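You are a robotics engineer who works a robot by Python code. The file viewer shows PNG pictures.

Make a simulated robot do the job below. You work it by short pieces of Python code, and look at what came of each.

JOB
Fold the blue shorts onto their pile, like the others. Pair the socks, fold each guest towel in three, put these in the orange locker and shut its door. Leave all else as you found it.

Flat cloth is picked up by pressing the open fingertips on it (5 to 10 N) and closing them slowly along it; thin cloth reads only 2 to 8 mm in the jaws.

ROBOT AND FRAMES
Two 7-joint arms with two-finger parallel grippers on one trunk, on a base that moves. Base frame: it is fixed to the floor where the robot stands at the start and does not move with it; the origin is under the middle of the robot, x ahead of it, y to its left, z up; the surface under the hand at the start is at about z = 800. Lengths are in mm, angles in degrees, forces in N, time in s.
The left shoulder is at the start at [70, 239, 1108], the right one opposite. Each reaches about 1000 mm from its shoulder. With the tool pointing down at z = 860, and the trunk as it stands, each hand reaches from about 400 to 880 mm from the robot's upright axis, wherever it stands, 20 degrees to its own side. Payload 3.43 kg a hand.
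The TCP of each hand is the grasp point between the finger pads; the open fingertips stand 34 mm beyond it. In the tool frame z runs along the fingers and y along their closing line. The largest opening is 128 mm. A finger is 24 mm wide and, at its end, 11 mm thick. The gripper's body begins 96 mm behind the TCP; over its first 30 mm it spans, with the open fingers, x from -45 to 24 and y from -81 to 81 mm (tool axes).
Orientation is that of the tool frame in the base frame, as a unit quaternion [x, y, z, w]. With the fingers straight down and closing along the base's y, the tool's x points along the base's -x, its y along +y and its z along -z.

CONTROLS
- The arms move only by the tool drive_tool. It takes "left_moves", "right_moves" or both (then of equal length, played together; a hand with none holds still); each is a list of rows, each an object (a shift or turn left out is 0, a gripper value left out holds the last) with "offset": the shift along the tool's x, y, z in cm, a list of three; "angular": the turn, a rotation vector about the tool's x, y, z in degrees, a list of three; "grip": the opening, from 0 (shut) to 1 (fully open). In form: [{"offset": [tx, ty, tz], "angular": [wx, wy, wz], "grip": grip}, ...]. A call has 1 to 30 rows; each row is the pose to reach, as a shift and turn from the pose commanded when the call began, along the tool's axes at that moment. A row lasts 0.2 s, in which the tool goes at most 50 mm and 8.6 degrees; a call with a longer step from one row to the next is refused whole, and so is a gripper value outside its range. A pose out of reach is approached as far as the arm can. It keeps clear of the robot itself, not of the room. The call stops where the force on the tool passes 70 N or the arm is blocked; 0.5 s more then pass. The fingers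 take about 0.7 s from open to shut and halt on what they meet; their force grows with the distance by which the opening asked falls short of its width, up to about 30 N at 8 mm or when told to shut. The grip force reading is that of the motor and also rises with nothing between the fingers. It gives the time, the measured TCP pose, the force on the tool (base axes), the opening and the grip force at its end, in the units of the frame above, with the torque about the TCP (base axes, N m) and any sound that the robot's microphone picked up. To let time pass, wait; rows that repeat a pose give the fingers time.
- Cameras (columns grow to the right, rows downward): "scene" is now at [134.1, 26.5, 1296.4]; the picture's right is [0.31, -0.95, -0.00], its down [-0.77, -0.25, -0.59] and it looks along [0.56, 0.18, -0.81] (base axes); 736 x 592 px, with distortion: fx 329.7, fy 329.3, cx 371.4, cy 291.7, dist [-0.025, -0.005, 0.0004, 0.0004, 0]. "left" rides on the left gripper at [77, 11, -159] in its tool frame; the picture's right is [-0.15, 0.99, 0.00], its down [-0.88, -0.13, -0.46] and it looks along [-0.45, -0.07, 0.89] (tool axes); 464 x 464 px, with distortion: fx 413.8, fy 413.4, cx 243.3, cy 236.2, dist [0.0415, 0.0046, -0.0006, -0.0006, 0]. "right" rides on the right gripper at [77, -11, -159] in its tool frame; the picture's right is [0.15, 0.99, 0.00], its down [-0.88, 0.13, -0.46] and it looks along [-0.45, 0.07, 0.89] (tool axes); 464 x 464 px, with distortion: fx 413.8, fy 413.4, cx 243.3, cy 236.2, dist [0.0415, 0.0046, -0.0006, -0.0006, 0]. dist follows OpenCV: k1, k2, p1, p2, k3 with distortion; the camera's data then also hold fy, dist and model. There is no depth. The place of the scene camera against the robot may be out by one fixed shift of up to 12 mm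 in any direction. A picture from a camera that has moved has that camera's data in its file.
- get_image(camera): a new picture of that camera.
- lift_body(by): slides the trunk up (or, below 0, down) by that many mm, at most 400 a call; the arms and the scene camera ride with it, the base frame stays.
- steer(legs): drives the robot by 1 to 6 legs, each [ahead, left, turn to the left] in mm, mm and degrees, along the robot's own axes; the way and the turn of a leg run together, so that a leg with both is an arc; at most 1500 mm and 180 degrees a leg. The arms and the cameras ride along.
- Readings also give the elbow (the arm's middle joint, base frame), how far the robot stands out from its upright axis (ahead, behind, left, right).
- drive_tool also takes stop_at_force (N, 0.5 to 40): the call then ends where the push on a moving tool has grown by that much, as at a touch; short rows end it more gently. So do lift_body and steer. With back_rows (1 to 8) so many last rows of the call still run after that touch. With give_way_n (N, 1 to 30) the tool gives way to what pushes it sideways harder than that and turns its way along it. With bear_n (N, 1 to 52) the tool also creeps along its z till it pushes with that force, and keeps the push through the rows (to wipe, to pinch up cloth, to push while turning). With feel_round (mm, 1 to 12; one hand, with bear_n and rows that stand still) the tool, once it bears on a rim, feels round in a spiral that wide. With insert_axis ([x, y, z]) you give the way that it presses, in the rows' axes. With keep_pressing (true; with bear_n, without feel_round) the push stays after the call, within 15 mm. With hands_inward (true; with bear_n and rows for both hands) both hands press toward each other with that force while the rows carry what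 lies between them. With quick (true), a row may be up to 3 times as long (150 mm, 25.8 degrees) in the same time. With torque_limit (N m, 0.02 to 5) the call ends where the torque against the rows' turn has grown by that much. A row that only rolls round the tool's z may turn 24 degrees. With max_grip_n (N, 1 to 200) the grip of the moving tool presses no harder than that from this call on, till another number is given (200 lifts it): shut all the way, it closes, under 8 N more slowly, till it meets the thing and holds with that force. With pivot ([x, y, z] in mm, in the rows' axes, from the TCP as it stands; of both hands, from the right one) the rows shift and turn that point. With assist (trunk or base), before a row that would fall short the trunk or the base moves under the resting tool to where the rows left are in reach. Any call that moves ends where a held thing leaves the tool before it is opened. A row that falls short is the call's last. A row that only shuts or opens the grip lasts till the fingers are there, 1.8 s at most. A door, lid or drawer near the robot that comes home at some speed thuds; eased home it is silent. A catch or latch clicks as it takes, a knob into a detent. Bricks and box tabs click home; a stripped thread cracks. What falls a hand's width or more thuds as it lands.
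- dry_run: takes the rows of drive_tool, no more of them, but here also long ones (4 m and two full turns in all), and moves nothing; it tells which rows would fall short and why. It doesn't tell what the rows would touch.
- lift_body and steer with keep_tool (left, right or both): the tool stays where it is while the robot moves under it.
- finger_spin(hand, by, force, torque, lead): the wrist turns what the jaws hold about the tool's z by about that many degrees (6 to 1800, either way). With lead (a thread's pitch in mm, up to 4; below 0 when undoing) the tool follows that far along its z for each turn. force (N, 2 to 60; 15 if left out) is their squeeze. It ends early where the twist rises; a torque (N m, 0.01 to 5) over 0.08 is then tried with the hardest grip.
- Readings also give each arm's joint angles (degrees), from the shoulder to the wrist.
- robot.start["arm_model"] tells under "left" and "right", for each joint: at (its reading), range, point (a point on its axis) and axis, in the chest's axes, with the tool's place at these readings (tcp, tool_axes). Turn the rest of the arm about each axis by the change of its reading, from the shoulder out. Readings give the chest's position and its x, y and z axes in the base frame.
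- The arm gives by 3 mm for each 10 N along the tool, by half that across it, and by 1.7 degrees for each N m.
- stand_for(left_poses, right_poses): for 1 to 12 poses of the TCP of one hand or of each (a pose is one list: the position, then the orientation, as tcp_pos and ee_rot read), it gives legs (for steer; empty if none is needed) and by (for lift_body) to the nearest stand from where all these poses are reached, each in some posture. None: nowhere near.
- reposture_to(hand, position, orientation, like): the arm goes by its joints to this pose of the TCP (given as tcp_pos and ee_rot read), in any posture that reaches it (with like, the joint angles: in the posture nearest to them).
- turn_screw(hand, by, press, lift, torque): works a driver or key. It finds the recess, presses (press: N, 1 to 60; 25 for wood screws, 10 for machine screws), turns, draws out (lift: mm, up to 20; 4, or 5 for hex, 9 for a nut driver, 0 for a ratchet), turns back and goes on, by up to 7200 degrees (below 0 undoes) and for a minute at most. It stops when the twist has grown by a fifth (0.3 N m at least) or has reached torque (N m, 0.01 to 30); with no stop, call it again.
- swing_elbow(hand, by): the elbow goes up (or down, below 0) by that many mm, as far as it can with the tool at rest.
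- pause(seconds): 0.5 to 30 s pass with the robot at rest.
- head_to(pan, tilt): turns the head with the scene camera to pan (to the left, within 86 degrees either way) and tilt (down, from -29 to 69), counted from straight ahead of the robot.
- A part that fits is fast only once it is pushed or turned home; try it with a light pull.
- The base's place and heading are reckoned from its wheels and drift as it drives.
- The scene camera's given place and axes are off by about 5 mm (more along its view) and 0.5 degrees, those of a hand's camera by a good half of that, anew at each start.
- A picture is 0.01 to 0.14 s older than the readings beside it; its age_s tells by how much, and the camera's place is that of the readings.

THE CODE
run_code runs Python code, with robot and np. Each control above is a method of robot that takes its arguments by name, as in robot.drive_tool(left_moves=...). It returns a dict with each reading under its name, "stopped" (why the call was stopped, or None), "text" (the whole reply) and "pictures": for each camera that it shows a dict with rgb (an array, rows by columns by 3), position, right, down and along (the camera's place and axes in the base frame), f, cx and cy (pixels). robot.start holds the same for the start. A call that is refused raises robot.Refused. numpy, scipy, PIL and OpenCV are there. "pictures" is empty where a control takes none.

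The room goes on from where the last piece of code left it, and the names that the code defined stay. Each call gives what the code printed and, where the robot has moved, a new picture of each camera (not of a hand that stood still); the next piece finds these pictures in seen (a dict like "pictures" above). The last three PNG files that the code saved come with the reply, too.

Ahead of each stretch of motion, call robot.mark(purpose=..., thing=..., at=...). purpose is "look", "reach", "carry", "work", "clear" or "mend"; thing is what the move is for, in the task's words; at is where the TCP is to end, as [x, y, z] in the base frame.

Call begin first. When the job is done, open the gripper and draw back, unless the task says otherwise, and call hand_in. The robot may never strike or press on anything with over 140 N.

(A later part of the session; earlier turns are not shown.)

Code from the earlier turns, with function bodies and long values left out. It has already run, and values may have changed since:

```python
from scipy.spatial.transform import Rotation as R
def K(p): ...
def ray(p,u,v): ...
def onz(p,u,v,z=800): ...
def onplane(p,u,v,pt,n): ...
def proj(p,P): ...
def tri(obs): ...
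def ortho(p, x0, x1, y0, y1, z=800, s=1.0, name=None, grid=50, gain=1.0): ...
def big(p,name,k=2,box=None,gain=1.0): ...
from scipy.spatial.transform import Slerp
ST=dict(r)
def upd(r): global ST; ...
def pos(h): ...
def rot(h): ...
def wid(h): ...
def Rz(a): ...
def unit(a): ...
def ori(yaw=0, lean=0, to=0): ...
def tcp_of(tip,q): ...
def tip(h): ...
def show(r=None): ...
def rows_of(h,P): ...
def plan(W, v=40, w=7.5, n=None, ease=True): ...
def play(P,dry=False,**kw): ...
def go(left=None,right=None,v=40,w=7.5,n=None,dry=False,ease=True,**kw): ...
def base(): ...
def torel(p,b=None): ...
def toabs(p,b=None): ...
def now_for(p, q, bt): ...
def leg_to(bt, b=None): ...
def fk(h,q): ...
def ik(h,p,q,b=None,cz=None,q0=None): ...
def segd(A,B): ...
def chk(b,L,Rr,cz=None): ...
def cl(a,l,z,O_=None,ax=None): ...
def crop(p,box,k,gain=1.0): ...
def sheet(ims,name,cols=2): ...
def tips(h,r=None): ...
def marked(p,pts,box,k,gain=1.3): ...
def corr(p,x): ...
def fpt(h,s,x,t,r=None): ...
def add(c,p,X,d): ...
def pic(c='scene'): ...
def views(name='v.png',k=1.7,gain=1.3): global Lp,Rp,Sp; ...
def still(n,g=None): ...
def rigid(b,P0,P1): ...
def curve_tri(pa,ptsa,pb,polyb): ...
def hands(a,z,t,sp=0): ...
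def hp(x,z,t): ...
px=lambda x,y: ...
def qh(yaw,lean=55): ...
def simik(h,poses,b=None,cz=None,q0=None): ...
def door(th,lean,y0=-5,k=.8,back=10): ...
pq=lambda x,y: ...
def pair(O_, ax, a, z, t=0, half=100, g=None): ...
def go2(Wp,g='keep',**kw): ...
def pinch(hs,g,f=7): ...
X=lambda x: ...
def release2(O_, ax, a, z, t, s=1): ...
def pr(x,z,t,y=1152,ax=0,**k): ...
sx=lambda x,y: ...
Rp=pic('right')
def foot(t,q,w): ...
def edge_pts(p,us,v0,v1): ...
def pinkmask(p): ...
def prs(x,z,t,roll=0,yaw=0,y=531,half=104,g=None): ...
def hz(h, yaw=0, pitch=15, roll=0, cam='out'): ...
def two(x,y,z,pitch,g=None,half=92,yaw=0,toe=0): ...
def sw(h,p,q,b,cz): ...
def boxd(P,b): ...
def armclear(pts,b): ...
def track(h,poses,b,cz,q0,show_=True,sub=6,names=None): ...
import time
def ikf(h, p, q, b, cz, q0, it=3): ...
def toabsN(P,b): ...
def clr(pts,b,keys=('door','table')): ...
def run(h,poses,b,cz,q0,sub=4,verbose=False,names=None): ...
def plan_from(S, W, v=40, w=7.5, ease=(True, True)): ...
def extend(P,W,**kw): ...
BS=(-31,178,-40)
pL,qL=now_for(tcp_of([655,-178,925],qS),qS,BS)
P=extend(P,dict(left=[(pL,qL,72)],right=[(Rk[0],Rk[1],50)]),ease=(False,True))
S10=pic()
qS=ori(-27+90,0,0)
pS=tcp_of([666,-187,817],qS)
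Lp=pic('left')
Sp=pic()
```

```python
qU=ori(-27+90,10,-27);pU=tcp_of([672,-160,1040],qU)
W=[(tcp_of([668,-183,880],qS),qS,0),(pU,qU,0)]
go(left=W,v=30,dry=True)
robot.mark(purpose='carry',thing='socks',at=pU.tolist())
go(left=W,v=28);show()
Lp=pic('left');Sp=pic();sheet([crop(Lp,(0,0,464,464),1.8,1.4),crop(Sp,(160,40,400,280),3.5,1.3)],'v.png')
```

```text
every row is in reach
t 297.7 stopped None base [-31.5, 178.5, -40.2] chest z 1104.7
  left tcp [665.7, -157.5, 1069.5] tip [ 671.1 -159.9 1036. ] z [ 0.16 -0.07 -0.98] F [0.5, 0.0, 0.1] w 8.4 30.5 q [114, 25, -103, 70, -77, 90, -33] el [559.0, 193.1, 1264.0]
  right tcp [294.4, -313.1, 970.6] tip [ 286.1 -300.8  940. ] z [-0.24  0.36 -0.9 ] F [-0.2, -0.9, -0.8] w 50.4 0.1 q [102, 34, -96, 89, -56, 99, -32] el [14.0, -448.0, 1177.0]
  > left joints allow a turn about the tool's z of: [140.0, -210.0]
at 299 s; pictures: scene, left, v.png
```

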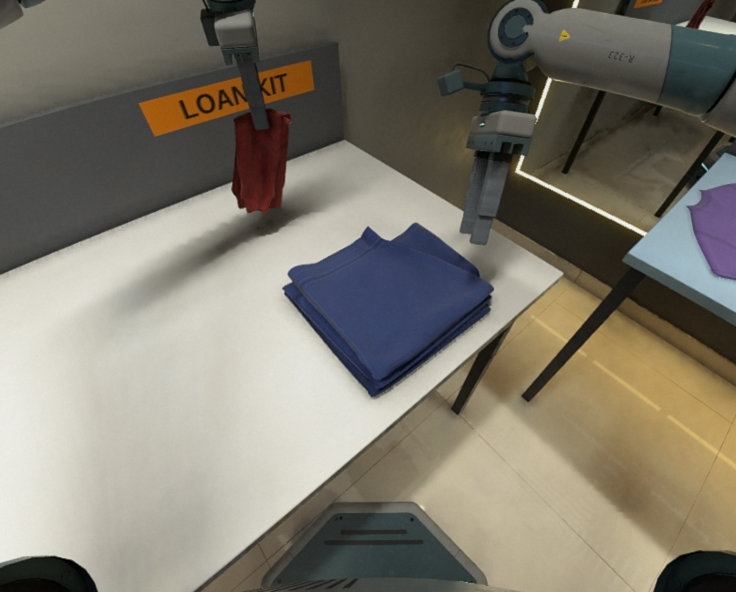

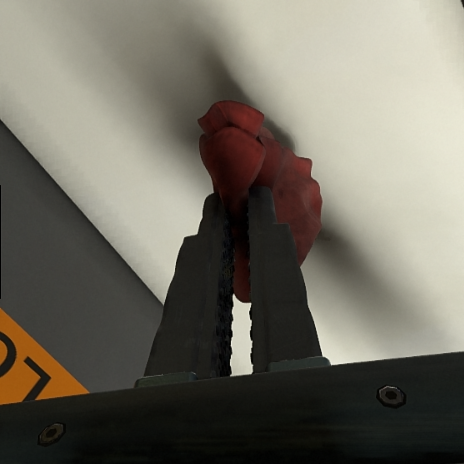

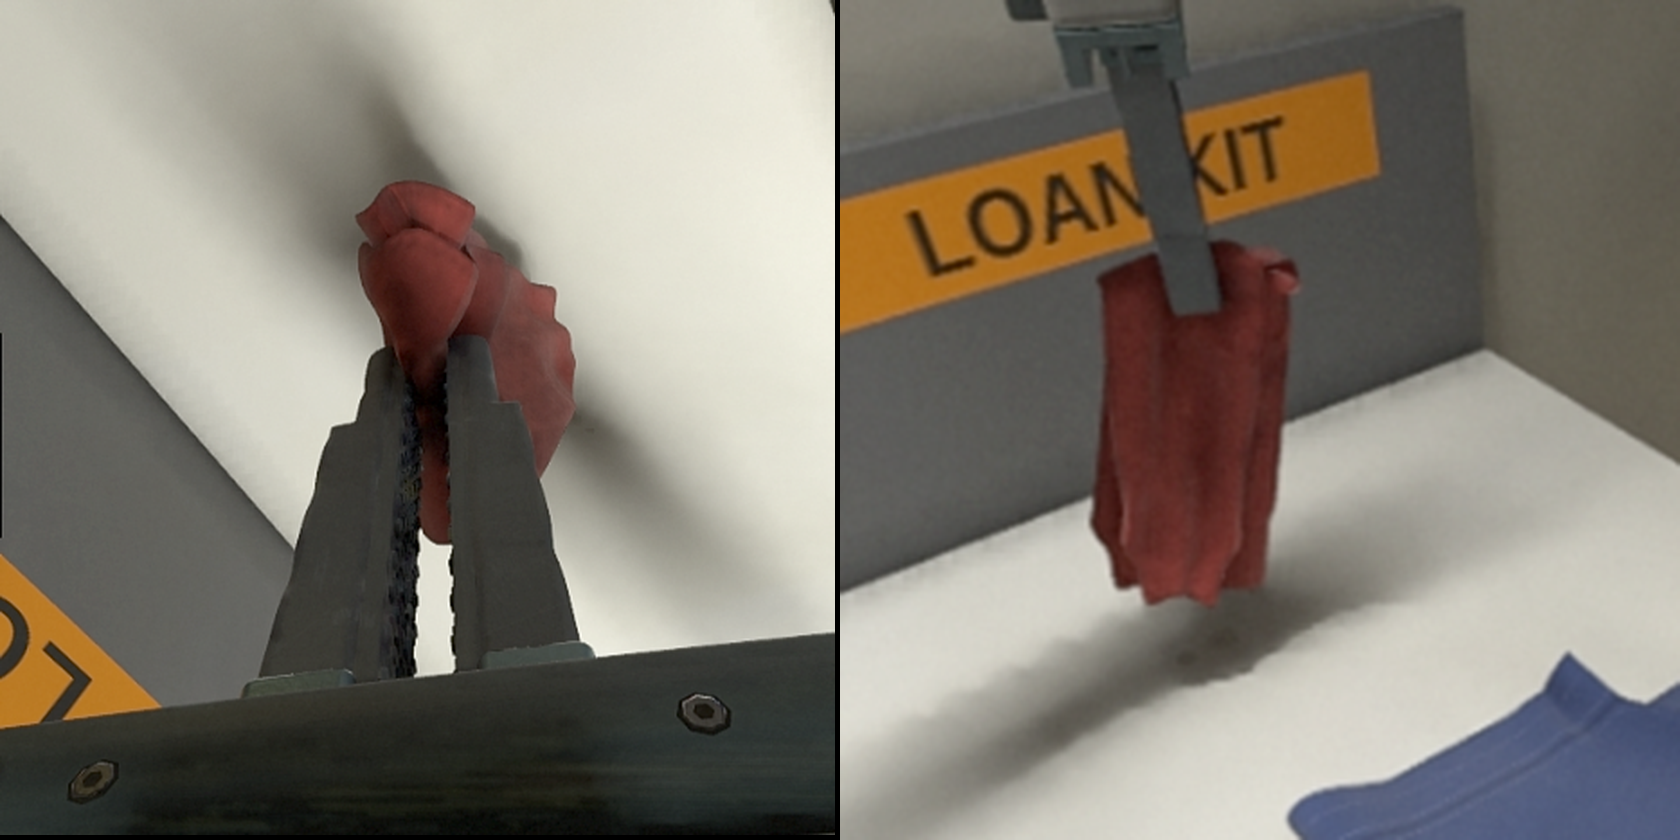

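```python
n=unit(-27);print('bottom',[onplane(Sp,u,v,tip('left')-6*n,n).round() for u,v in[(249,212),(267,213),(279,207),(240,207)]],'ridge',[onplane(Sp,u,v,tip('left'),n).round() for u,v in[(234,119),(270,109),(291,118)]])
def one(h,x,y,z,yaw,pitch,g=None,roll=0):
    q=hz(h,yaw,pitch,roll);return (tcp_of([x,y,z],q),q,g)
SK=dict(shigh=one('left',120,1030,980,15,35),smid=one('left',110,1030,800,18,20),sdown=one('left',170,1040,675,20,4),sinn=one('left',428,1130,660,20,0),slaid=one('left',280,1080,505,20,20),sout=one('left',170,1040,540,20,20))
YC=865
KEY=dict(pink=two(192,510,806,25),pinkup=two(150,510,890,32),pinkout=two(150,680,700,14),yel=two(195,868,806,25),yelup=two(150,868,890,34),green=two(200,1152,806,30),greenup=two(150,1152,900,34),down=two(160,YC,650,10),mid=two(135,YC,800,24),inn=two(370,YC,608,6),laid=two(264,YC,500,18),out=two(150,YC,560,18))
seqg=['out','down','mid','yel','yelup','mid','down','inn','laid','out','pinkout','pink','pinkup','pinkout','down','inn','laid','out','mid','yel','green','greenup','yelup','mid','down','inn','laid']
def seqs(h):
    i=0 if h=='left' else 1
    return ([SK[k][:2] for k in SK]+[KEY[s][0][:2] for s in seqg[1:]],list(SK)+seqg[1:]) if i==0 else ([KEY[s][1][:2] for s in seqg[3:]],seqg[3:])
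QL=[[100,40,-100,125,25,-70,0],[115,40,-110,125,35,-70,0],[130,40,-120,125,45,-70,0],[145,40,-130,125,55,-70,0]]
QR=[[65,20,-85,115,-5,-85,0],[85,20,-100,115,15,-85,0],[105,20,-110,115,35,-85,0]]
t0=time.time();res=[]
for cz in(1105,1065):
 for bx in(-530,-505,-480,-455):
  for by in(740,780,820):
   for hd in(-5,0,5):
    b=(bx,by,hd);d=np.array([sw(h,p,q,b,cz) for h in('left','right') for p,q in seqs(h)[0]])
    if d.min()<315 or d.max()>757: continue
    row=[]
    for h,QQ in(('left',QL),('right',QR)):
        best=None
        for k,q0 in enumerate(QQ):
            E_,C_,J_,_=run(h,seqs(h)[0],b,cz,q0,sub=2)
            sc=min(C_/8,J_)-(100 if E_>3 else 0)
            if best is None or sc>best[0]: best=(round(float(sc),1),k,round(C_),round(J_))
        row.append(best)
    res.append((min(row[0][0],row[1][0]),b,cz,row,round(d.min()),round(d.max())))
res.sort(key=lambda r:-r[0]);print(time.time()-t0)
for r_ in res[:12]: print(r_)
_,b,cz,row,_,_=res[0]
for (h,QQ),rw in zip((('left',QL),('right',QR)),row): run(h,seqs(h)[0],b,cz,QQ[rw[1]],verbose=True,names=seqs(h)[1])
```

```text
bottom [array([696., -97., 860.]), array([ 680., -129.,  851.]), array([ 667., -154.,  862.]), array([703., -84., 876.])] ridge [array([ 690., -123., 1049.]), array([ 661., -181., 1059.]), array([ 646., -210., 1040.])]
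12.465035676956177
(1.2, (-530, 780, 0), 1065, [(1.2, 0, 22, 1), (1.4, 1, 86, 1)], 371, 751)
(1.1, (-505, 780, 0), 1105, [(1.1, 0, 32, 1), (1.5, 1, 86, 1)], 342, 753)
(0.8, (-530, 820, -5), 1065, [(0.8, 0, 22, 1), (1.5, 1, 86, 1)], 357, 748)
(0.4, (-530, 820, 0), 1065, [(0.4, 0, 21, 0), (7.4, 1, 86, 7)], 378, 751)
(-0.5, (-480, 740, 5), 1105, [(-0.5, 0, 30, 0), (1.4, 1, 85, 1)], 328, 752)
(-1.2, (-505, 820, 0), 1105, [(-1.2, 0, 31, -1), (7.4, 1, 86, 7)], 349, 753)
(-1.2, (-505, 820, 5), 1065, [(-1.2, 0, 19, -1), (7.1, 1, 84, 7)], 374, 748)
(-1.5, (-505, 780, 5), 1065, [(-1.5, 0, 18, -2), (6.2, 1, 86, 6)], 358, 748)
(-1.6, (-505, 740, 5), 1065, [(-1.6, 0, 20, -2), (1.6, 1, 86, 2)], 345, 749)
(-2.2, (-505, 820, -5), 1105, [(-2.2, 0, 27, -2), (1.8, 1, 86, 2)], 328, 754)
(-2.2, (-480, 780, 5), 1105, [(-2.2, 0, 28, -2), (3.8, 1, 82, 4)], 339, 750)
(-2.9, (-505, 780, 0), 1065, [(-2.9, 0, 20, -3), (1.7, 1, 86, 2)], 347, 730)
   left shigh 0.0 [106, 46, -97, 134, 47, -97, 10] el [-148. 1306. 1155.] clr 278
   left smid 0.0 [83, 39, -117, 133, 3, -107, 28] el [-109. 1266. 1014.] clr 139
   left sdown 0.0 [68, 29, -125, 103, -19, -105, 40] el [-103. 1206.  911.] clr 45
   left sinn 0.0 [65, 14, -123, 34, -19, -55, 54] el [ -80. 1096.  875.] clr 38
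   left slaid 0.0 [61, 22, -122, 64, -9, -66, 46] el [-107. 1152.  856.] clr 35
   left sout 0.0 [62, 27, -123, 91, -10, -87, 43] el [-117. 1190.  868.] clr 23
   left down 0.0 [71, 30, -130, 107, -26, -89, 39] el [ -99. 1209.  923.] clr 26
   left mid 0.0 [91, 38, -123, 131, 3, -87, 25] el [-100. 1260. 1060.] clr 70
   left yel 0.0 [94, 37, -122, 122, 8, -77, 23] el [ -98. 1256. 1077.] clr 131
   left yelup 0.0 [107, 40, -117, 131, 32, -77, 16] el [-122. 1273. 1159.] clr 151
   left mid 0.0 [92, 37, -124, 131, 3, -87, 26] el [ -98. 1257. 1064.] clr 180
   left down 0.0 [71, 29, -131, 107, -26, -90, 39] el [ -98. 1208.  924.] clr 49
   left inn 0.0 [67, 15, -127, 56, -27, -58, 55] el [ -76. 1102.  885.] clr 55
   left laid 0.0 [62, 18, -129, 68, -22, -62, 50] el [ -99. 1128.  855.] clr 58
   left out 0.0 [65, 27, -131, 98, -23, -82, 43] el [-107. 1191.  887.] clr 31
   left pinkout 0.0 [72, 10, -120, 105, -9, -98, 28] el [ -55. 1067.  921.] clr 63
   left pink 0.0 [80, -7, -102, 88, 17, -92, 14] el [-42. 932. 992.] clr 133
   left pinkup 0.0 [87, -7, -92, 96, 30, -100, 9] el [ -34.  937. 1046.] clr 153
   left pinkout 0.0 [72, 10, -120, 105, -8, -99, 29] el [ -54. 1065.  923.] clr 155
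   left down 0.0 [71, 29, -132, 107, -25, -90, 40] el [ -96. 1205.  926.] clr 51
   left inn 0.0 [67, 14, -128, 56, -26, -58, 55] el [ -76. 1101.  886.] clr 57
   left laid 0.0 [62, 18, -130, 68, -22, -62, 51] el [ -98. 1126.  856.] clr 60
   left out 0.0 [66, 27, -132, 98, -22, -82, 43] el [-105. 1189.  889.] clr 34
   left mid 0.0 [92, 37, -124, 131, 3, -87, 27] el [ -98. 1257. 1066.] clr 54
   left yel 0.0 [95, 37, -123, 122, 8, -76, 24] el [ -96. 1253. 1082.] clr 131
   left green 0.0 [108, 69, -135, 111, 9, -35, 8] el [-280. 1409. 1104.] clr 70
   left greenup 0.0 [135, 74, -147, 120, 37, -40, -16] el [-343. 1426. 1144.] clr 96
   left yelup 0.0 [115, 36, -128, 131, 31, -72, 24] el [-121. 1250. 1207.] clr 178
   left mid 0.0 [99, 33, -133, 131, 5, -86, 35] el [ -84. 1231. 1105.] clr 184
   left down 0.0 [76, 25, -139, 107, -21, -93, 47] el [ -76. 1180.  949.] clr 76
   left inn 0.0 [69, 12, -136, 56, -22, -60, 59] el [ -67. 1087.  899.] clr 80
   left laid 0.0 [65, 15, -138, 68, -18, -64, 56] el [ -86. 1110.  870.] clr 79
   right yel 0.0 [78, 17, -100, 111, 10, -92, 10] el [-47. 442. 976.] clr 131
   right yelup 0.0 [85, 18, -90, 119, 30, -100, 5] el [ -39.  440. 1036.] clr 151
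   right mid 0.0 [76, 17, -103, 120, 7, -101, 14] el [-49. 445. 965.] clr 184
   right down 0.0 [62, 12, -117, 97, -21, -94, 27] el [-85. 477. 860.] clr 168
   right inn 0.0 [60, -3, -116, 40, -24, -56, 43] el [-93. 590. 844.] clr 86
   right laid 0.0 [55, 2, -117, 55, -19, -62, 37] el [-113.  552.  809.] clr 107
   right out 0.0 [57, 11, -117, 88, -18, -86, 29] el [-106.  487.  825.] clr 183
   right pinkout 0.0 [71, 38, -121, 117, -23, -86, 27] el [-125.  298.  939.] clr 170
   right pink 0.0 [96, 62, -124, 120, 1, -54, 15] el [-230.  174. 1073.] clr 133
   right pinkup 0.0 [114, 67, -126, 129, 26, -56, -1] el [-271.  156. 1129.] clr 153
   right pinkout 0.0 [74, 37, -124, 117, -22, -87, 30] el [-115.  305.  951.] clr 164
   right down 0.0 [64, 11, -119, 97, -19, -95, 29] el [-80. 482. 868.] clr 170
   right inn 0.0 [61, -3, -119, 40, -23, -56, 44] el [-91. 592. 847.] clr 86
   right laid 0.0 [55, 2, -119, 55, -17, -63, 38] el [-110.  555.  813.] clr 107
   right out 0.0 [58, 10, -119, 88, -17, -86, 31] el [-100.  492.  832.] clr 183
   right mid 0.0 [78, 17, -104, 120, 8, -101, 15] el [-47. 447. 974.] clr 170
   right yel 0.0 [80, 17, -102, 111, 11, -91, 12] el [-44. 445. 990.] clr 131
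   right green 0.0 [78, -22, -97, 65, 21, -85, 5] el [-78. 728. 986.] clr 127
   right greenup 0.0 [85, -21, -88, 76, 29, -97, 2] el [ -68.  722. 1040.] clr 151
   right yelup 0.0 [84, 18, -88, 119, 29, -101, 4] el [ -40.  440. 1028.] clr 220
   right mid 0.0 [75, 17, -101, 120, 6, -102, 12] el [-52. 443. 957.] clr 184
   right down 0.0 [61, 13, -116, 97, -22, -93, 26] el [-89. 474. 855.] clr 168
   right inn 0.0 [60, -3, -115, 40, -26, -55, 42] el [-94. 589. 842.] clr 86
   right laid 0.0 [54, 3, -115, 55, -19, -62, 36] el [-115.  550.  806.] clr 107
at 299 s; pictures: none, as the robot has not moved
```

```python
BL=(-500,790,0)
lg=leg_to(BL);print(lg)
b0=np.array(base());rel=torel(tip('left'));relR=torel(tip('right'))
for f in np.linspace(0,1,9):
    th=np.radians(lg[2])*f+1e-9;d=Rz(np.degrees(th)/2).apply([lg[0]*f,lg[1]*f,0])*np.sin(th/2)/(th/2)
    bb=np.r_[b0[:2]+Rz(b0[2]).apply(d)[:2],b0[2]+np.degrees(th)]
    print(bb.round(),toabs(rel,bb).round(),toabs(relR,bb).round())
```

```text
[-663.6, 421.9, 40.2]
[-32. 178. -40.] [ 671. -160. 1036.] [ 286. -301.  940.]
[-65. 271. -35.] [ 665.   -5. 1036.] [ 293. -179.  940.]
[-106.  360.  -30.] [ 645.  149. 1036.] [290. -56. 940.]
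[-155.  445.  -25.] [ 611.  301. 1036.] [276.  65. 940.]
[-212.  526.  -20.] [ 565.  449. 1036.] [251. 185. 940.]
[-275.  601.  -15.] [ 505.  593. 1036.] [216. 302. 940.]
[-344.  671.  -10.] [ 433.  731. 1036.] [171. 416. 940.]
[-419.  734.   -5.] [ 350.  862. 1036.] [116. 525. 940.]
[-500.  790.    0.] [ 255.  985. 1036.] [ 52. 629. 940.]
at 299 s; pictures: none, as the robot has not moved
```

```python
robot.mark(purpose='carry',thing='socks',at=[250,985,1070])
r=upd(robot.steer(legs=[lg]));show()
views();big(Sp,'s.png',2.2,gain=1.3)
```

```text
t 302.8 stopped None base [-490.4, 793.8, -1.2] chest z 1104.7
  left tcp [260.3, 974.4, 1069.6] tip [ 266.2  975.6 1036.1] z [ 0.17  0.04 -0.98] F [0.0, 0.8, 0.4] w 8.4 29.8 q [114, 25, -103, 71, -77, 89, -33] el [-43.0, 1179.0, 1263.0]
  right tcp [70.6, 619.2, 971.1] tip [ 56.4 623.4 940.5] z [-0.42  0.12 -0.9 ] F [-0.3, 0.0, -1.6] w 50.4 0.1 q [102, 34, -96, 89, -56, 99, -32] el [-61.0, 337.0, 1176.0]
at 304 s; pictures: scene, right, left, v.png, s.png
```

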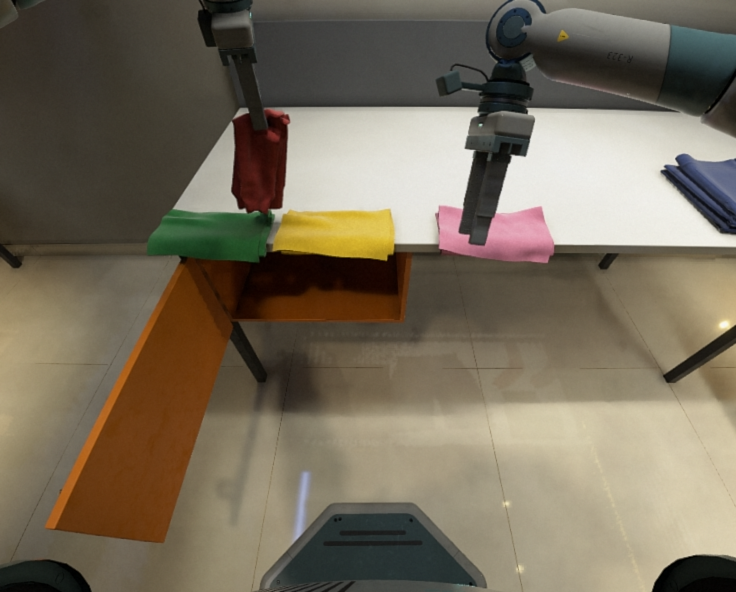

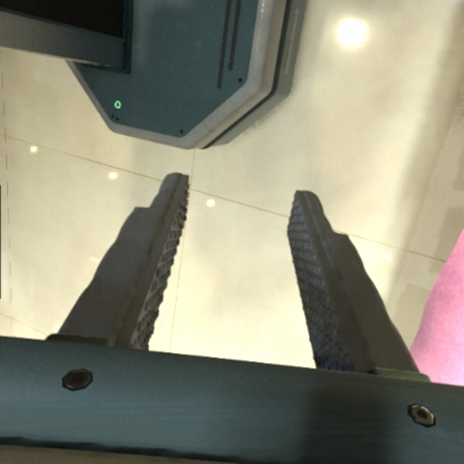

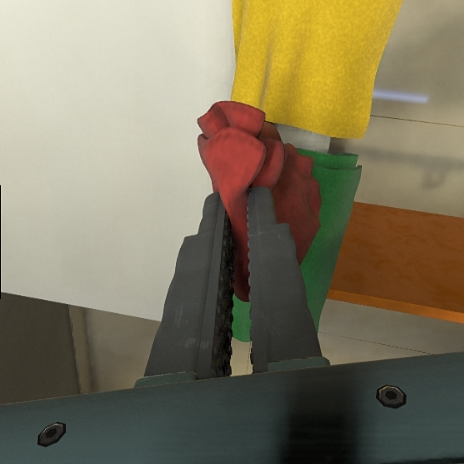

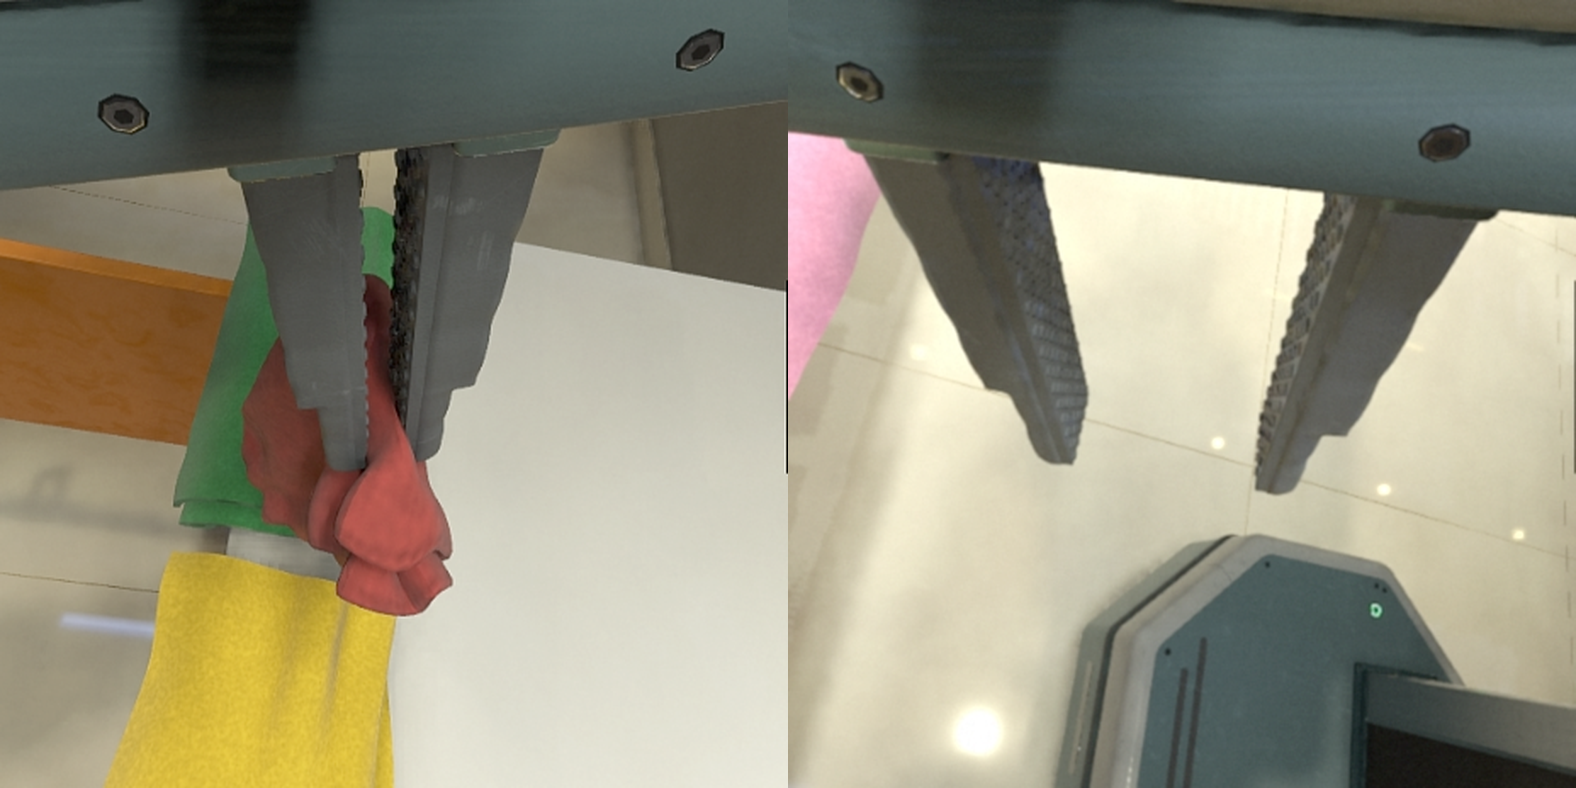

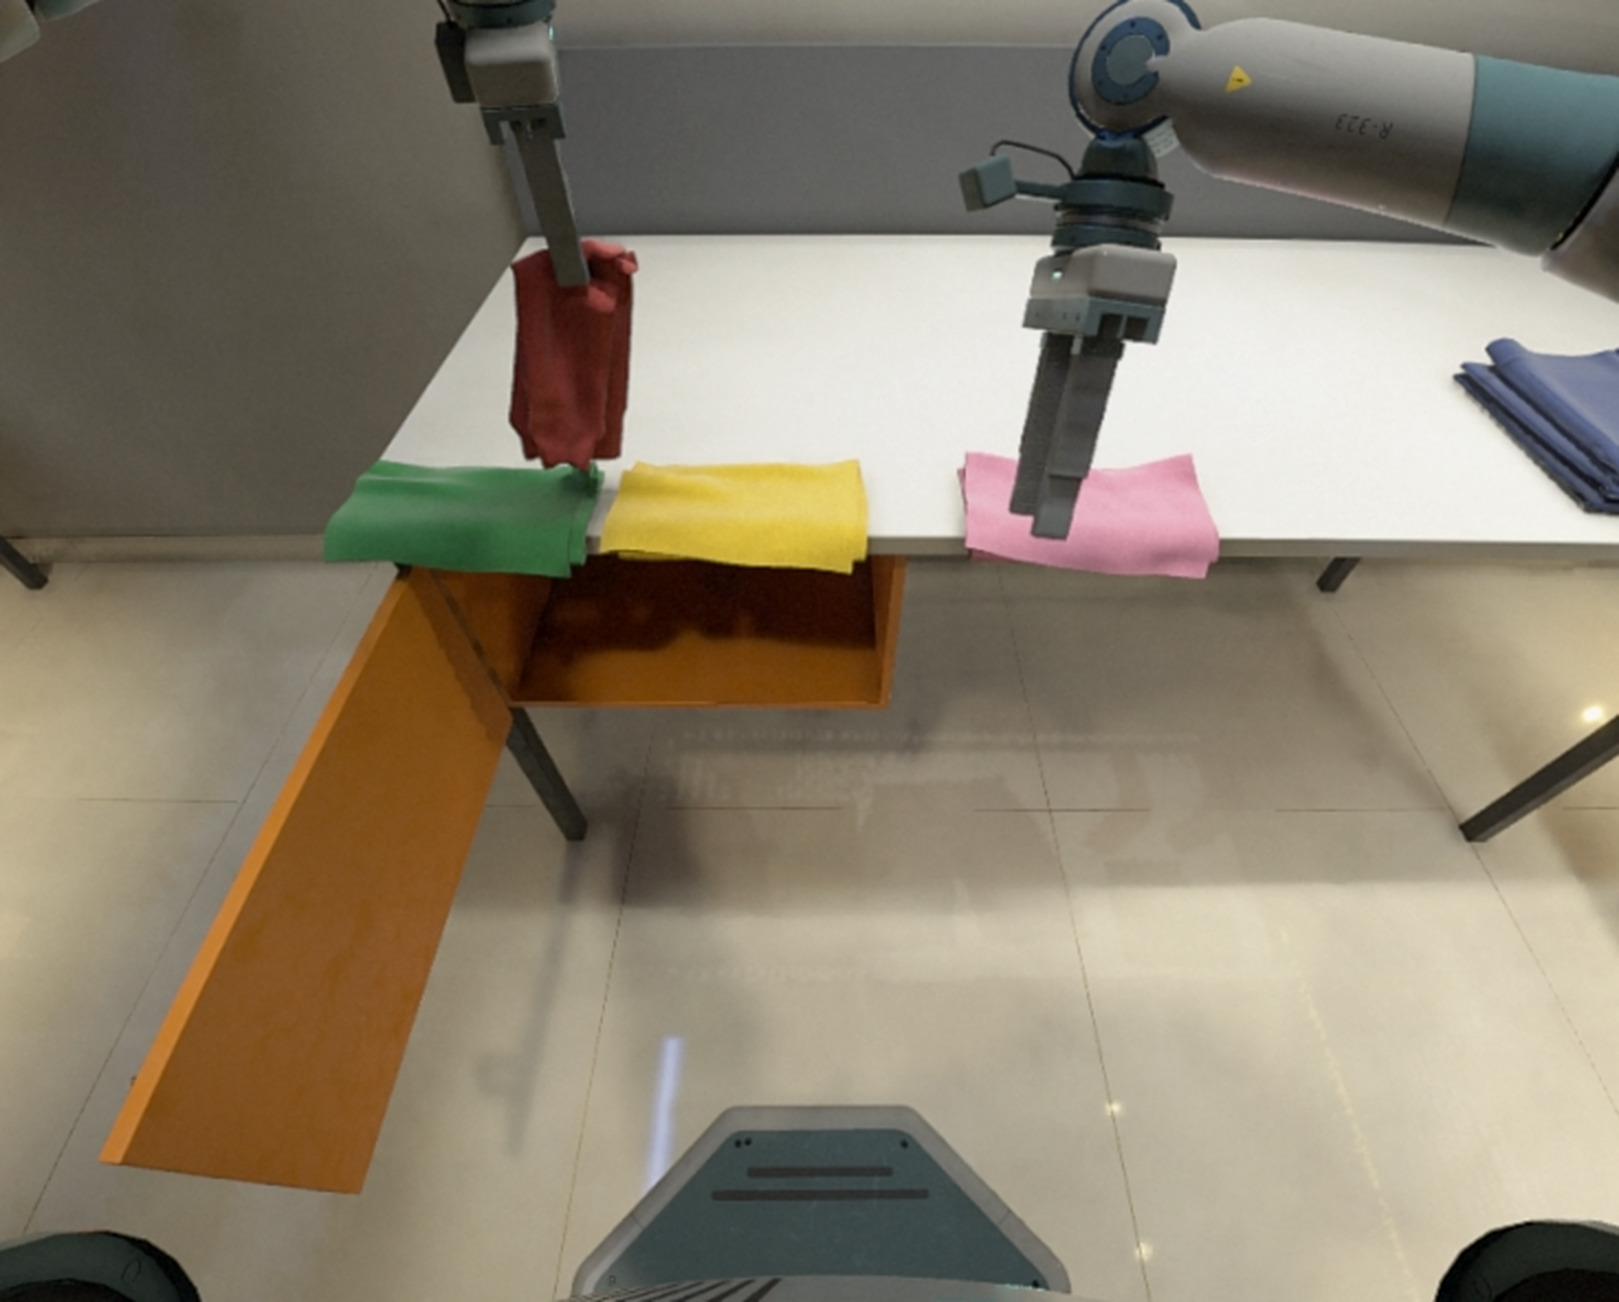

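```python
S11=Sp;L11=Lp;R11=Rp
big(Sp,'a.png',5,box=(130,195,430,335),gain=1.5)
E=edge_pts(Sp,[402,415,430,570,620,680,725],238,252);print(E.round(1))
k=2.2
print('door top',[onz(Sp,u/k,v/k,772).round() for u,v in[(100,1161),(121,1163),(398,578),(413,582)]])
print('door bottom',[onz(Sp,u/k,v/k,470).round() for u,v in[(361,1193),(511,722)]])
print('floor front',[onz(Sp,u/k,v/k,482).round() for u,v in[(511,702),(882,703)]],[onz(Sp,u/k,v/k,470).round() for u,v in[(510,708),(889,708)]])
ortho(Lp,100,400,850,1320,z=806,s=2.2,name='o.png',gain=1.2,grid=25)
ortho(Sp,100,400,330,1330,z=800,s=1.6,name='o2.png',gain=1.1,grid=50)
```

```text
[[203.4 709.1 800. ]
 [202.4 680.5 800. ]
 [201.4 647.4 800. ]
 [190.8 336.4 800. ]
 [187.2 222.7 800. ]
 [181.8  82.9 800. ]
 [178.  -26.6 800. ]]
door top [array([-307., 1225.,  772.]), array([-307., 1211.,  772.]), array([ 187., 1204.,  772.]), array([ 181., 1187.,  772.])]
door bottom [array([-307., 1212.,  470.]), array([ 212., 1193.,  470.])]
floor front [array([ 237., 1195.,  482.]), array([221., 689., 482.])] [array([ 235., 1200.,  470.]), array([221., 679., 470.])]
at 304 s; pictures: a.png, o.png, o2.png
```

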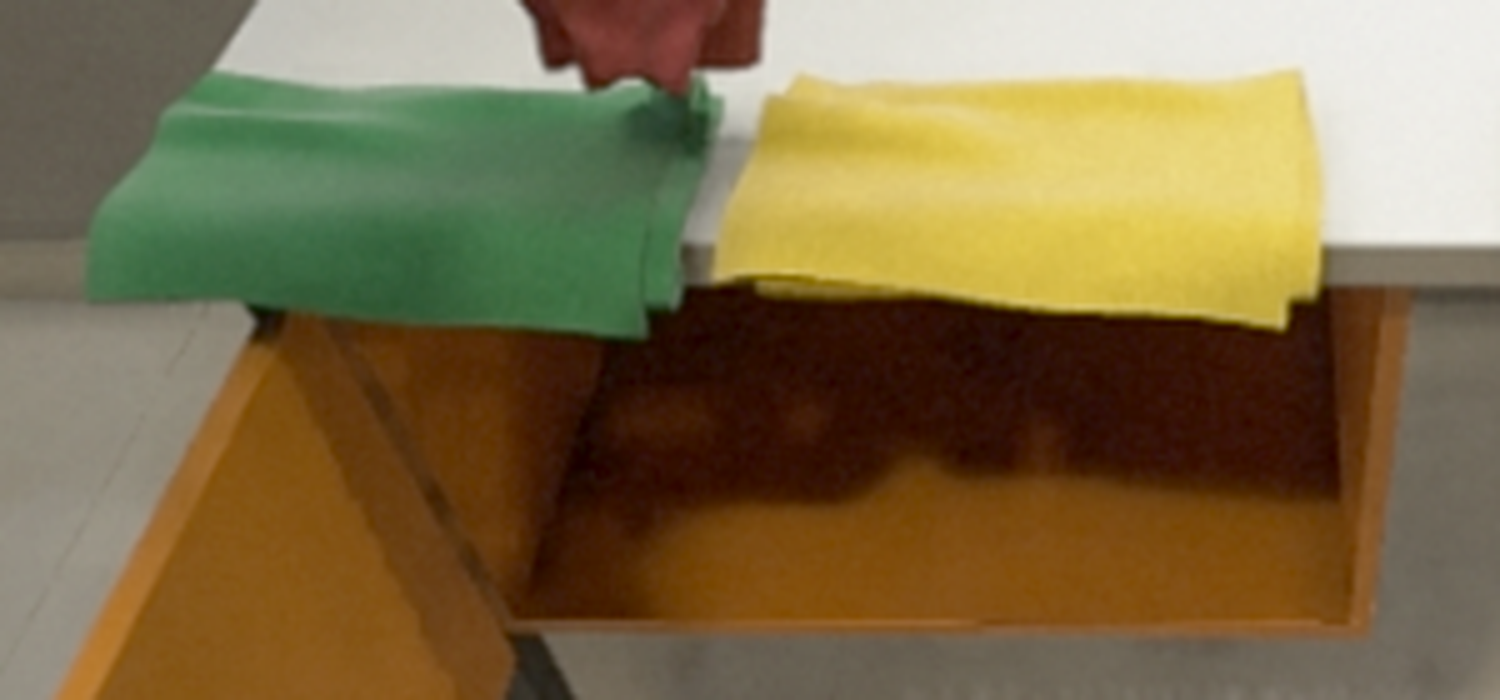

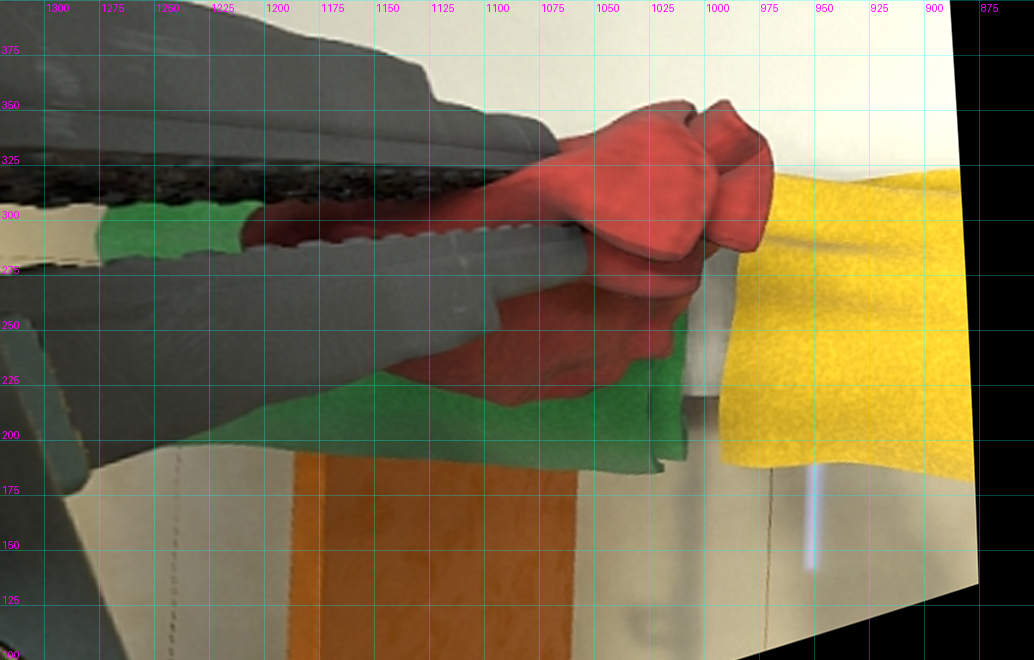

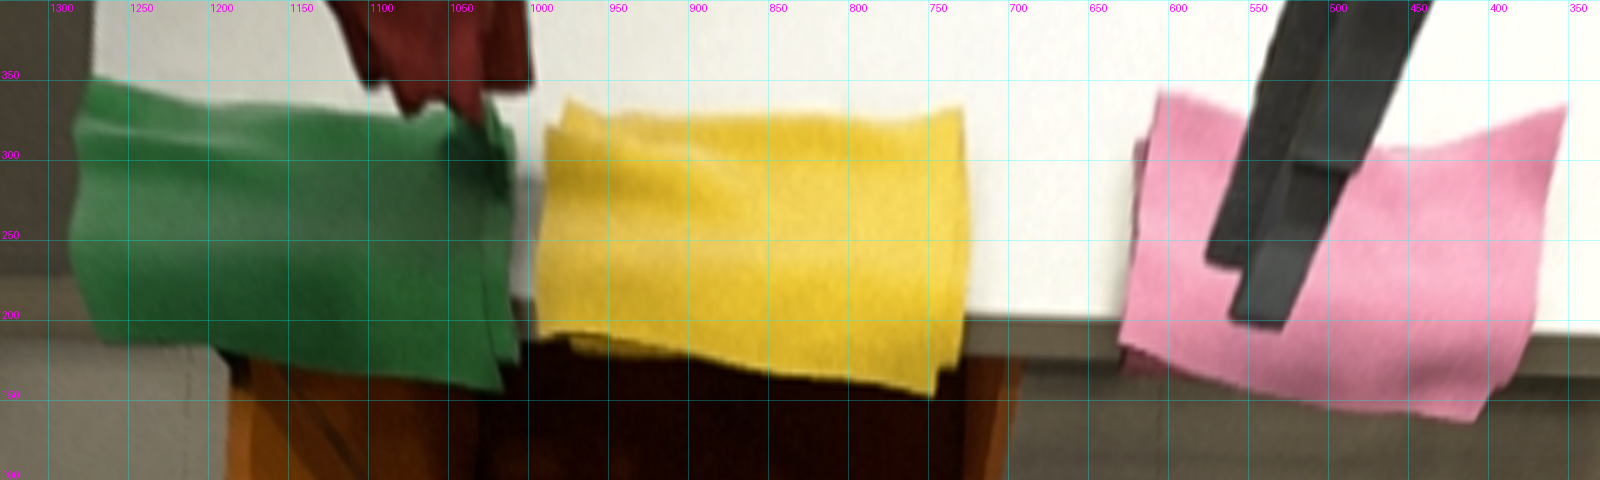

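```python
TA=-2.0;TO=np.array([220.,1000,0])
def T2A(p): return TO+Rz(TA).apply(np.array(p,float)-TO)
def A2T(p): return TO+Rz(-TA).apply(np.array(p,float)-TO)
def bT(): b=base();return (*A2T([b[0],b[1],0])[:2],b[2]-TA)
def ab(w): return (T2A(w[0]),Rz(TA)*w[1],w[2] if len(w)>2 else None)
def curT(h): return (A2T(pos(h)),Rz(-TA)*rot(h))
BOX=dict(door=((-300,1189,468),(225,1209,773)),table=((218,-500,768),(980,1280,802)),lockR=((234,672,465),(760,692,770)),lockL=((234,1194,465),(760,1214,770)),floor=((234,672,465),(760,1214,483)),ceil=((234,672,755),(760,1214,770)))
print(np.round(bT(),1))
SK=dict(smid=one('left',140,1010,830,18,25),sdown=one('left',175,1020,680,20,6),sinn=one('left',445,1115,660,22,0),slaid=one('left',298,1065,505,22,20),sout=one('left',200,1025,545,22,20))
for q0 in([80,39,-112,130,0,-100,25],[90,39,-120,130,10,-100,28],[100,39,-128,130,15,-100,32]):
    print(run('left',[w[:2] for w in SK.values()],bT(),1105,q0,verbose=True,names=list(SK))[:3])
def jpath(h,qa,qb,n=10):
    for f in np.linspace(0,1,n+1):
        x=np.array(qa)+(np.array(qb)-np.array(qa))*f;pts,Q=fk(h,x);pts=pts+[9,0,ST['chest position'][2]+3];A_=toabsN(pts,bT());z=(Rz(bT()[2])*Q).apply([0,0,1])
        print('%.1f'%f,'tip',(A_[7]+34*z).round(),'z',z.round(2),'y',(Rz(bT()[2])*Q).apply([0,1,0]).round(2),'el',A_[3].round(),'clr',round(clr(pts,bT())))
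x,e,_=ikf('left',*SK['smid'][:2],bT(),1105,[90,39,-120,130,10,-100,28],12)
jpath('left',ST['left_joint angles'],x)
```

```text
[-482.8  769.1    0.8]
   left smid 0.0 [79, 39, -111, 134, 7, -108, 24] el [ -71. 1259. 1034.] clr 164
   left sdown 0.0 [62, 29, -123, 104, -22, -107, 38] el [ -79. 1197.  913.] clr 33
   left sinn 0.1 [60, 12, -120, 32, -21, -58, 54] el [ -51. 1074.  885.] clr 32
   left slaid 0.0 [55, 19, -118, 59, -12, -67, 46] el [ -84. 1128.  858.] clr 27
   left sout 0.0 [56, 25, -119, 86, -13, -88, 43] el [ -91. 1168.  871.] clr 15
(np.float64(0.05532006708288303), np.float64(14.700564813573408), np.float64(7.257775047437974))
   left smid 0.0 [86, 36, -119, 134, 10, -107, 32] el [ -55. 1245. 1071.] clr 191
   left sdown 0.0 [67, 26, -131, 104, -16, -109, 45] el [ -56. 1177.  936.] clr 54
   left sinn 0.1 [62, 11, -128, 32, -15, -58, 57] el [ -46. 1068.  891.] clr 36
   left slaid 0.0 [58, 17, -127, 59, -7, -68, 51] el [ -70. 1117.  871.] clr 39
   left sout 0.0 [60, 22, -127, 86, -8, -89, 48] el [ -71. 1152.  890.] clr 34
(np.float64(0.0549744922218935), np.float64(33.61268501567693), np.float64(5.898147053997278))
   left smid 0.0 [92, 33, -127, 134, 13, -105, 39] el [ -42. 1227. 1105.] clr 204
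   left sdown 0.0 [71, 22, -138, 104, -11, -111, 51] el [ -39. 1156.  955.] clr 75
   left sinn 0.1 [63, 10, -135, 32, -10, -59, 59] el [ -42. 1063.  896.] clr 34
   left slaid 0.0 [60, 15, -134, 59, -3, -68, 55] el [ -60. 1105.  882.] clr 53
   left sout 0.0 [63, 20, -134, 86, -3, -89, 54] el [ -55. 1135.  906.] clr 51
(np.float64(0.05472571893426847), np.float64(33.99839207118575), np.float64(4.4839443108845245))
0.0 tip [ 268.  973. 1045.] z [ 0.18  0.04 -0.98] y [-0.95 -0.24 -0.18] el [ -45. 1167. 1268.] clr 341
0.1 tip [ 268.  876. 1005.] z [ 0.22 -0.27 -0.94] y [-0.95 -0.3  -0.13] el [ -41. 1175. 1248.] clr 320
0.2 tip [254. 789. 990.] z [ 0.22 -0.55 -0.8 ] y [-0.92 -0.38  0.01] el [ -38. 1183. 1228.] clr 281
0.3 tip [239. 724. 995.] z [ 0.24 -0.76 -0.6 ] y [-0.86 -0.46  0.23] el [ -36. 1191. 1207.] clr 250
0.4 tip [ 233.  690. 1008.] z [ 0.32 -0.87 -0.38] y [-0.72 -0.49  0.49] el [ -35. 1199. 1187.] clr 225
0.5 tip [ 240.  687. 1015.] z [ 0.47 -0.86 -0.2 ] y [-0.51 -0.45  0.73] el [ -35. 1207. 1167.] clr 203
0.6 tip [ 253.  715. 1003.] z [ 0.65 -0.75 -0.11] y [-0.26 -0.35  0.9 ] el [ -37. 1215. 1147.] clr 182
0.7 tip [260. 768. 968.] z [ 0.82 -0.56 -0.12] y [-0.   -0.22  0.98] el [ -40. 1223. 1127.] clr 163
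0.8 tip [246. 840. 917.] z [ 0.93 -0.3  -0.22] y [ 0.2  -0.07  0.98] el [ -44. 1230. 1108.] clr 155
0.9 tip [206. 923. 865.] z [ 0.94 -0.01 -0.34] y [0.34 0.06 0.94] el [ -49. 1238. 1089.] clr 168
1.0 tip [ 140. 1010.  830.] z [ 0.86  0.28 -0.42] y [0.4  0.13 0.91] el [ -55. 1245. 1071.] clr 190
at 304 s; pictures: none, as the robot has not moved
```

```python
def jeval(h,qa,qb,n=20):
    T_=[];C_=[]
    for f in np.linspace(0,1,n+1):
        x=np.array(qa)+(np.array(qb)-np.array(qa))*f;pts,Q=fk(h,x);pts=pts+[9,0,ST['chest position'][2]+3];A_=toabsN(pts,bT());z=(Rz(bT()[2])*Q).apply([0,0,1]);T_.append(np.r_[A_[7],A_[7]+34*z])
    T_=np.array(T_);a,b_=T_[0,:3],T_[-1,:3];u=(b_-a)/np.linalg.norm(b_-a);t=np.clip((T_[:,:3]-a)@u,0,np.linalg.norm(b_-a))
    dev=np.linalg.norm(T_[:,:3]-a-t[:,None]*u,axis=1).max()
    return dev,min(a[2],b_[2])-T_[:,2].min(),np.linalg.norm(np.diff(T_[:,3:],axis=0),axis=1).sum(),T_[:,3:]
qd=np.array([68,25,-133,104,-15,-109,46.]);out=[]
for x_ in(60,110,150):
 for y_ in(950,1000,1050):
  for z_ in(960,1000,1040):
   for yw in(-45,-35,-25,-15):
    for pt in(10,25,40):
     for ro in(0,25,50):
      w=one('left',x_,y_,z_,yw,pt,roll=ro)
      E_,C_,J_,o=run('left',[SK['sdown'][:2],one('left',135,1010,820,(yw+20)/2,(pt+6)/2,roll=ro/2)[:2],w[:2]],bT(),1105,qd,sub=2)
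      if E_>1 or J_<4: continue
      dev,sink,Ln,T_=jeval('left',ST['left_joint angles'],o[-1],8)
      over=T_[T_[:,0]>150]
      if dev<170 and sink<35 and over[:,2].min()>1020: out.append((round(Ln),round(dev),round(sink),(x_,y_,z_,yw,pt,ro),o[-1].round().tolist(),round(T_[:,1].min())))
out.sort(key=lambda r:r[0]+ (r[3][2]-960))
for o in out[:15]: print(o)
print(len(out))
```

```text
0
at 304 s; pictures: none, as the robot has not moved
```

```python
out=[]
for x_ in(60,110,150):
 for y_ in(950,1020):
  for z_ in(980,1040,1100):
   for yw in(-55,-40,-25):
    for pt in(10,25,40):
     for ro in(-30,0,30):
      w=one('left',x_,y_,z_,yw,pt,roll=ro)
      E_,C_,J_,o=run('left',[SK['sdown'][:2],one('left',135,1010,820,(yw+20)/2,(pt+6)/2,roll=ro/2)[:2],w[:2]],bT(),1105,qd,sub=2)
      if E_>1: continue
      dev,sink,Ln,T_=jeval('left',ST['left_joint angles'],o[-1],8)
      over=T_[T_[:,0]>160]
      out.append((round(Ln),round(dev),round(sink),round(over[:,2].min()),round(J_),(x_,y_,z_,yw,pt,ro),o[-1].round().astype(int).tolist(),round(T_[:,1].min())))
print(len(out))
out.sort(key=lambda r:r[1])
for o in out[:12]: print(o)
print()
for o in [o for o in out if o[4]>=3][:12]: print(o)
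```

```text
361
(179, 5, 0, 1000, -17, (110, 1020, 980, -55, 40, 0), [149, 55, -163, 120, -23, 16, 33], 973)
(223, 6, 0, 1011, -25, (60, 1020, 980, -55, 40, 0), [158, 55, -172, 129, -22, 13, 31], 973)
(142, 7, 0, 1045, -10, (150, 1020, 1100, -55, 25, -30), [147, 63, -148, 113, -17, 23, 61], 973)
(178, 8, 0, 1045, -14, (110, 1020, 1100, -40, 10, -30), [157, 72, -161, 134, -22, -10, 63], 973)
(218, 9, 0, 1043, -33, (60, 1020, 1040, -40, 25, 0), [169, 60, -180, 140, -17, -9, 33], 972)
(175, 11, 0, 1045, -13, (110, 1020, 1100, -55, 25, -30), [158, 64, -159, 120, -15, 21, 58], 973)
(133, 11, 0, 1028, -8, (150, 1020, 1040, -55, 25, -30), [135, 67, -141, 115, -27, 20, 63], 973)
(215, 12, 0, 1045, -26, (60, 1020, 1040, -55, 40, 0), [166, 52, -173, 127, -15, 19, 30], 973)
(169, 12, 0, 1042, -19, (110, 1020, 1040, -55, 40, 0), [157, 51, -165, 119, -16, 22, 32], 973)
(148, 12, 0, 987, -15, (150, 1020, 980, -55, 40, 0), [142, 54, -156, 113, -24, 19, 34], 973)
(215, 13, 0, 1042, -23, (60, 950, 1040, -55, 40, 30), [158, 48, -162, 131, -33, 11, 26], 948)
(166, 13, 0, 1036, -21, (110, 950, 1040, -55, 40, 30), [150, 48, -154, 123, -35, 15, 26], 945)

(370, 138, 0, 984, 4, (150, 950, 980, -25, 10, -30), [115, 54, -140, 140, -21, -57, 59], 805)
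(377, 140, 0, 1018, 3, (150, 950, 1040, -25, 10, -30), [124, 55, -138, 141, -10, -53, 56], 801)
(415, 159, 0, 1022, 3, (150, 950, 980, -25, 25, -30), [123, 53, -136, 138, 11, -46, 43], 785)
(521, 202, 0, 1039, 5, (150, 950, 980, -25, 40, -30), [131, 48, -135, 132, 46, -40, 23], 758)
(570, 215, 0, 1045, 4, (150, 950, 1040, -25, 40, -30), [140, 47, -135, 130, 60, -38, 14], 752)
(631, 219, 0, 1045, 4, (150, 950, 1100, -25, 40, -30), [147, 46, -135, 127, 76, -37, 3], 745)
at 304 s; pictures: none, as the robot has not moved
```

```python
BOX['over']=((180,365,768),(360,1285,830))
HP=np.array([[x,y,z] for x in(-45,24) for y in(-81,0,81) for z in(-96,-160)]+[[x,y,z] for x in(55,102) for y in(-32,32) for z in(-140,-185)]+[[x,y,z] for x in(-12,12) for y in(-18,18) for z in(34,0)]+[[x,y,-50] for x in(-12,12) for y in(-30,30)]+[[-62,0,-120]],float)
def handpts(p,q): return p+q.apply(HP)
def hclr(p,q,hang=0,keys=None):
    Pn=handpts(p,q);keys=keys or list(BOX)
    c=min(boxd(Pn,BOX[k]).min() for k in keys)
    if hang:
        t=p+q.apply([0,0,44]);S=np.array([t+[dx,dy,-dz] for dx in(-15,20) for dy in(-50,50) for dz in np.linspace(0,hang,7)])
        c=min(c,min(boxd(S,BOX[k]).min() for k in keys if k!='floor'))
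    return c
def fkT(h,x):
    pts,Q=fk(h,x);pts=pts+[9,0,ST['chest position'][2]+3];return toabsN(pts,bT()),Rz(bT()[2])*Q,pts
q_now=np.array(ST['left_joint angles']);cL=curT('left')
def cost(v,verbose=False):
    qa=v[:7];qb=v[7:]
    Aa,Qa,_=fkT('left',qa);Ab,Qb,_=fkT('left',qb);pen=0;T_=[];cm=1e9;ca=1e9
    for f in np.linspace(0,1,9):
        A_,Q_,pts=fkT('left',qa+(qb-qa)*f);T_.append(A_[7]+Q_.apply([0,0,34]));cm=min(cm,hclr(A_[7],Q_,180));ca=min(ca,clr(pts,bT()))
    return np.array(T_),cm,ca,jeval('left',qa,qb,8)[:2]
out=[];t0=time.time()
for xa,ya,za in [(x,y,z) for x in(60,110) for y in(980,1050) for z in(660,740)]:
  for la,to in((25,0),(30,-45),(45,-45),(45,-70),(60,-45)):
    qa_=R.from_rotvec(np.cross([0,0,-1.],unit(to))*np.radians(la))*ori(105);pa=tcp_of([xa,ya,za],qa_)
    qm=Slerp([0,1],R.concatenate([cL[1],qa_]))(.4)
    E_,C_,J_,o=run('left',[cL,(tcp_of([125,(ya+975)/2,980],qm),qm),(pa,qa_)],bT(),1105,q_now,sub=4)
    if E_>1 or J_<4 or C_<40: continue
    qa=o[-1]
    for xb,yb,zb,yw,pt in [(150,y,670,yw,pt) for y in(980,1040) for yw in(-15,0,15) for pt in(8,22)]:
        wb=one('left',xb,yb,zb,yw,pt)
        E2_,C2,J2,o2=run('left',[SK['sdown'][:2],wb[:2]],bT(),1105,qd,sub=2)
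        if E2_>1 or J2<3: continue
        T_,cm,ca,(dev,sink)=cost(np.r_[qa,o2[-1]])
        Ln=np.linalg.norm(np.diff(T_,axis=0),axis=1).sum()
        out.append((round(Ln),round(dev),round(sink),round(cm),round(ca),(xa,ya,za,la,to),(xb,yb,zb,yw,pt),qa.round().astype(int).tolist(),o2[-1].round().astype(int).tolist()))
print(len(out),time.time()-t0)
ok=[o for o in out if o[1]<175 and o[2]<40 and o[3]>20 and o[4]>30];ok.sort(key=lambda r:r[0]);print(len(ok))
for o in ok[:20]: print(o)
```

```text
144 3.646080255508423
10
(262, 57, 4, 30, 31, (60, 1050, 740, 45, -70), (150, 980, 670, 0, 8), [76, 72, -103, 110, -64, 33, -61], [72, 27, -144, 110, -29, -100, 48])
(282, 77, 0, 29, 43, (60, 1050, 740, 45, -70), (150, 980, 670, 0, 22), [76, 72, -103, 110, -64, 33, -61], [78, 31, -140, 117, -17, -88, 43])
(300, 106, 0, 39, 45, (60, 980, 740, 45, -70), (150, 980, 670, 0, 8), [77, 66, -104, 116, -80, 28, -41], [72, 27, -144, 110, -29, -100, 48])
(316, 80, 3, 21, 42, (60, 1050, 740, 45, -70), (150, 980, 670, 15, 8), [76, 72, -103, 110, -64, 33, -61], [67, 23, -134, 107, -17, -110, 45])
(322, 120, 0, 26, 73, (60, 980, 740, 45, -70), (150, 980, 670, 0, 22), [77, 66, -104, 116, -80, 28, -41], [78, 31, -140, 117, -17, -88, 43])
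(373, 132, 0, 22, 41, (110, 1050, 740, 45, -45), (150, 980, 670, 0, 8), [81, 70, -110, 117, -117, 22, -16], [72, 27, -144, 110, -29, -100, 48])
(411, 144, 0, 34, 38, (60, 1050, 740, 45, -45), (150, 980, 670, 0, 8), [80, 75, -111, 125, -128, 23, -8], [72, 27, -144, 110, -29, -100, 48])
(425, 150, 0, 27, 50, (110, 1050, 740, 30, -45), (150, 980, 670, 0, 8), [88, 63, -111, 116, -107, 41, -17], [72, 27, -144, 110, -29, -100, 48])
(439, 158, 0, 25, 53, (60, 1050, 740, 45, -45), (150, 980, 670, 0, 22), [80, 75, -111, 125, -128, 23, -8], [78, 31, -140, 117, -17, -88, 43])
(458, 161, 0, 39, 50, (60, 1050, 740, 30, -45), (150, 980, 670, 0, 8), [88, 68, -112, 124, -114, 42, -11], [72, 27, -144, 110, -29, -100, 48])
at 304 s; pictures: none, as the robot has not moved
```

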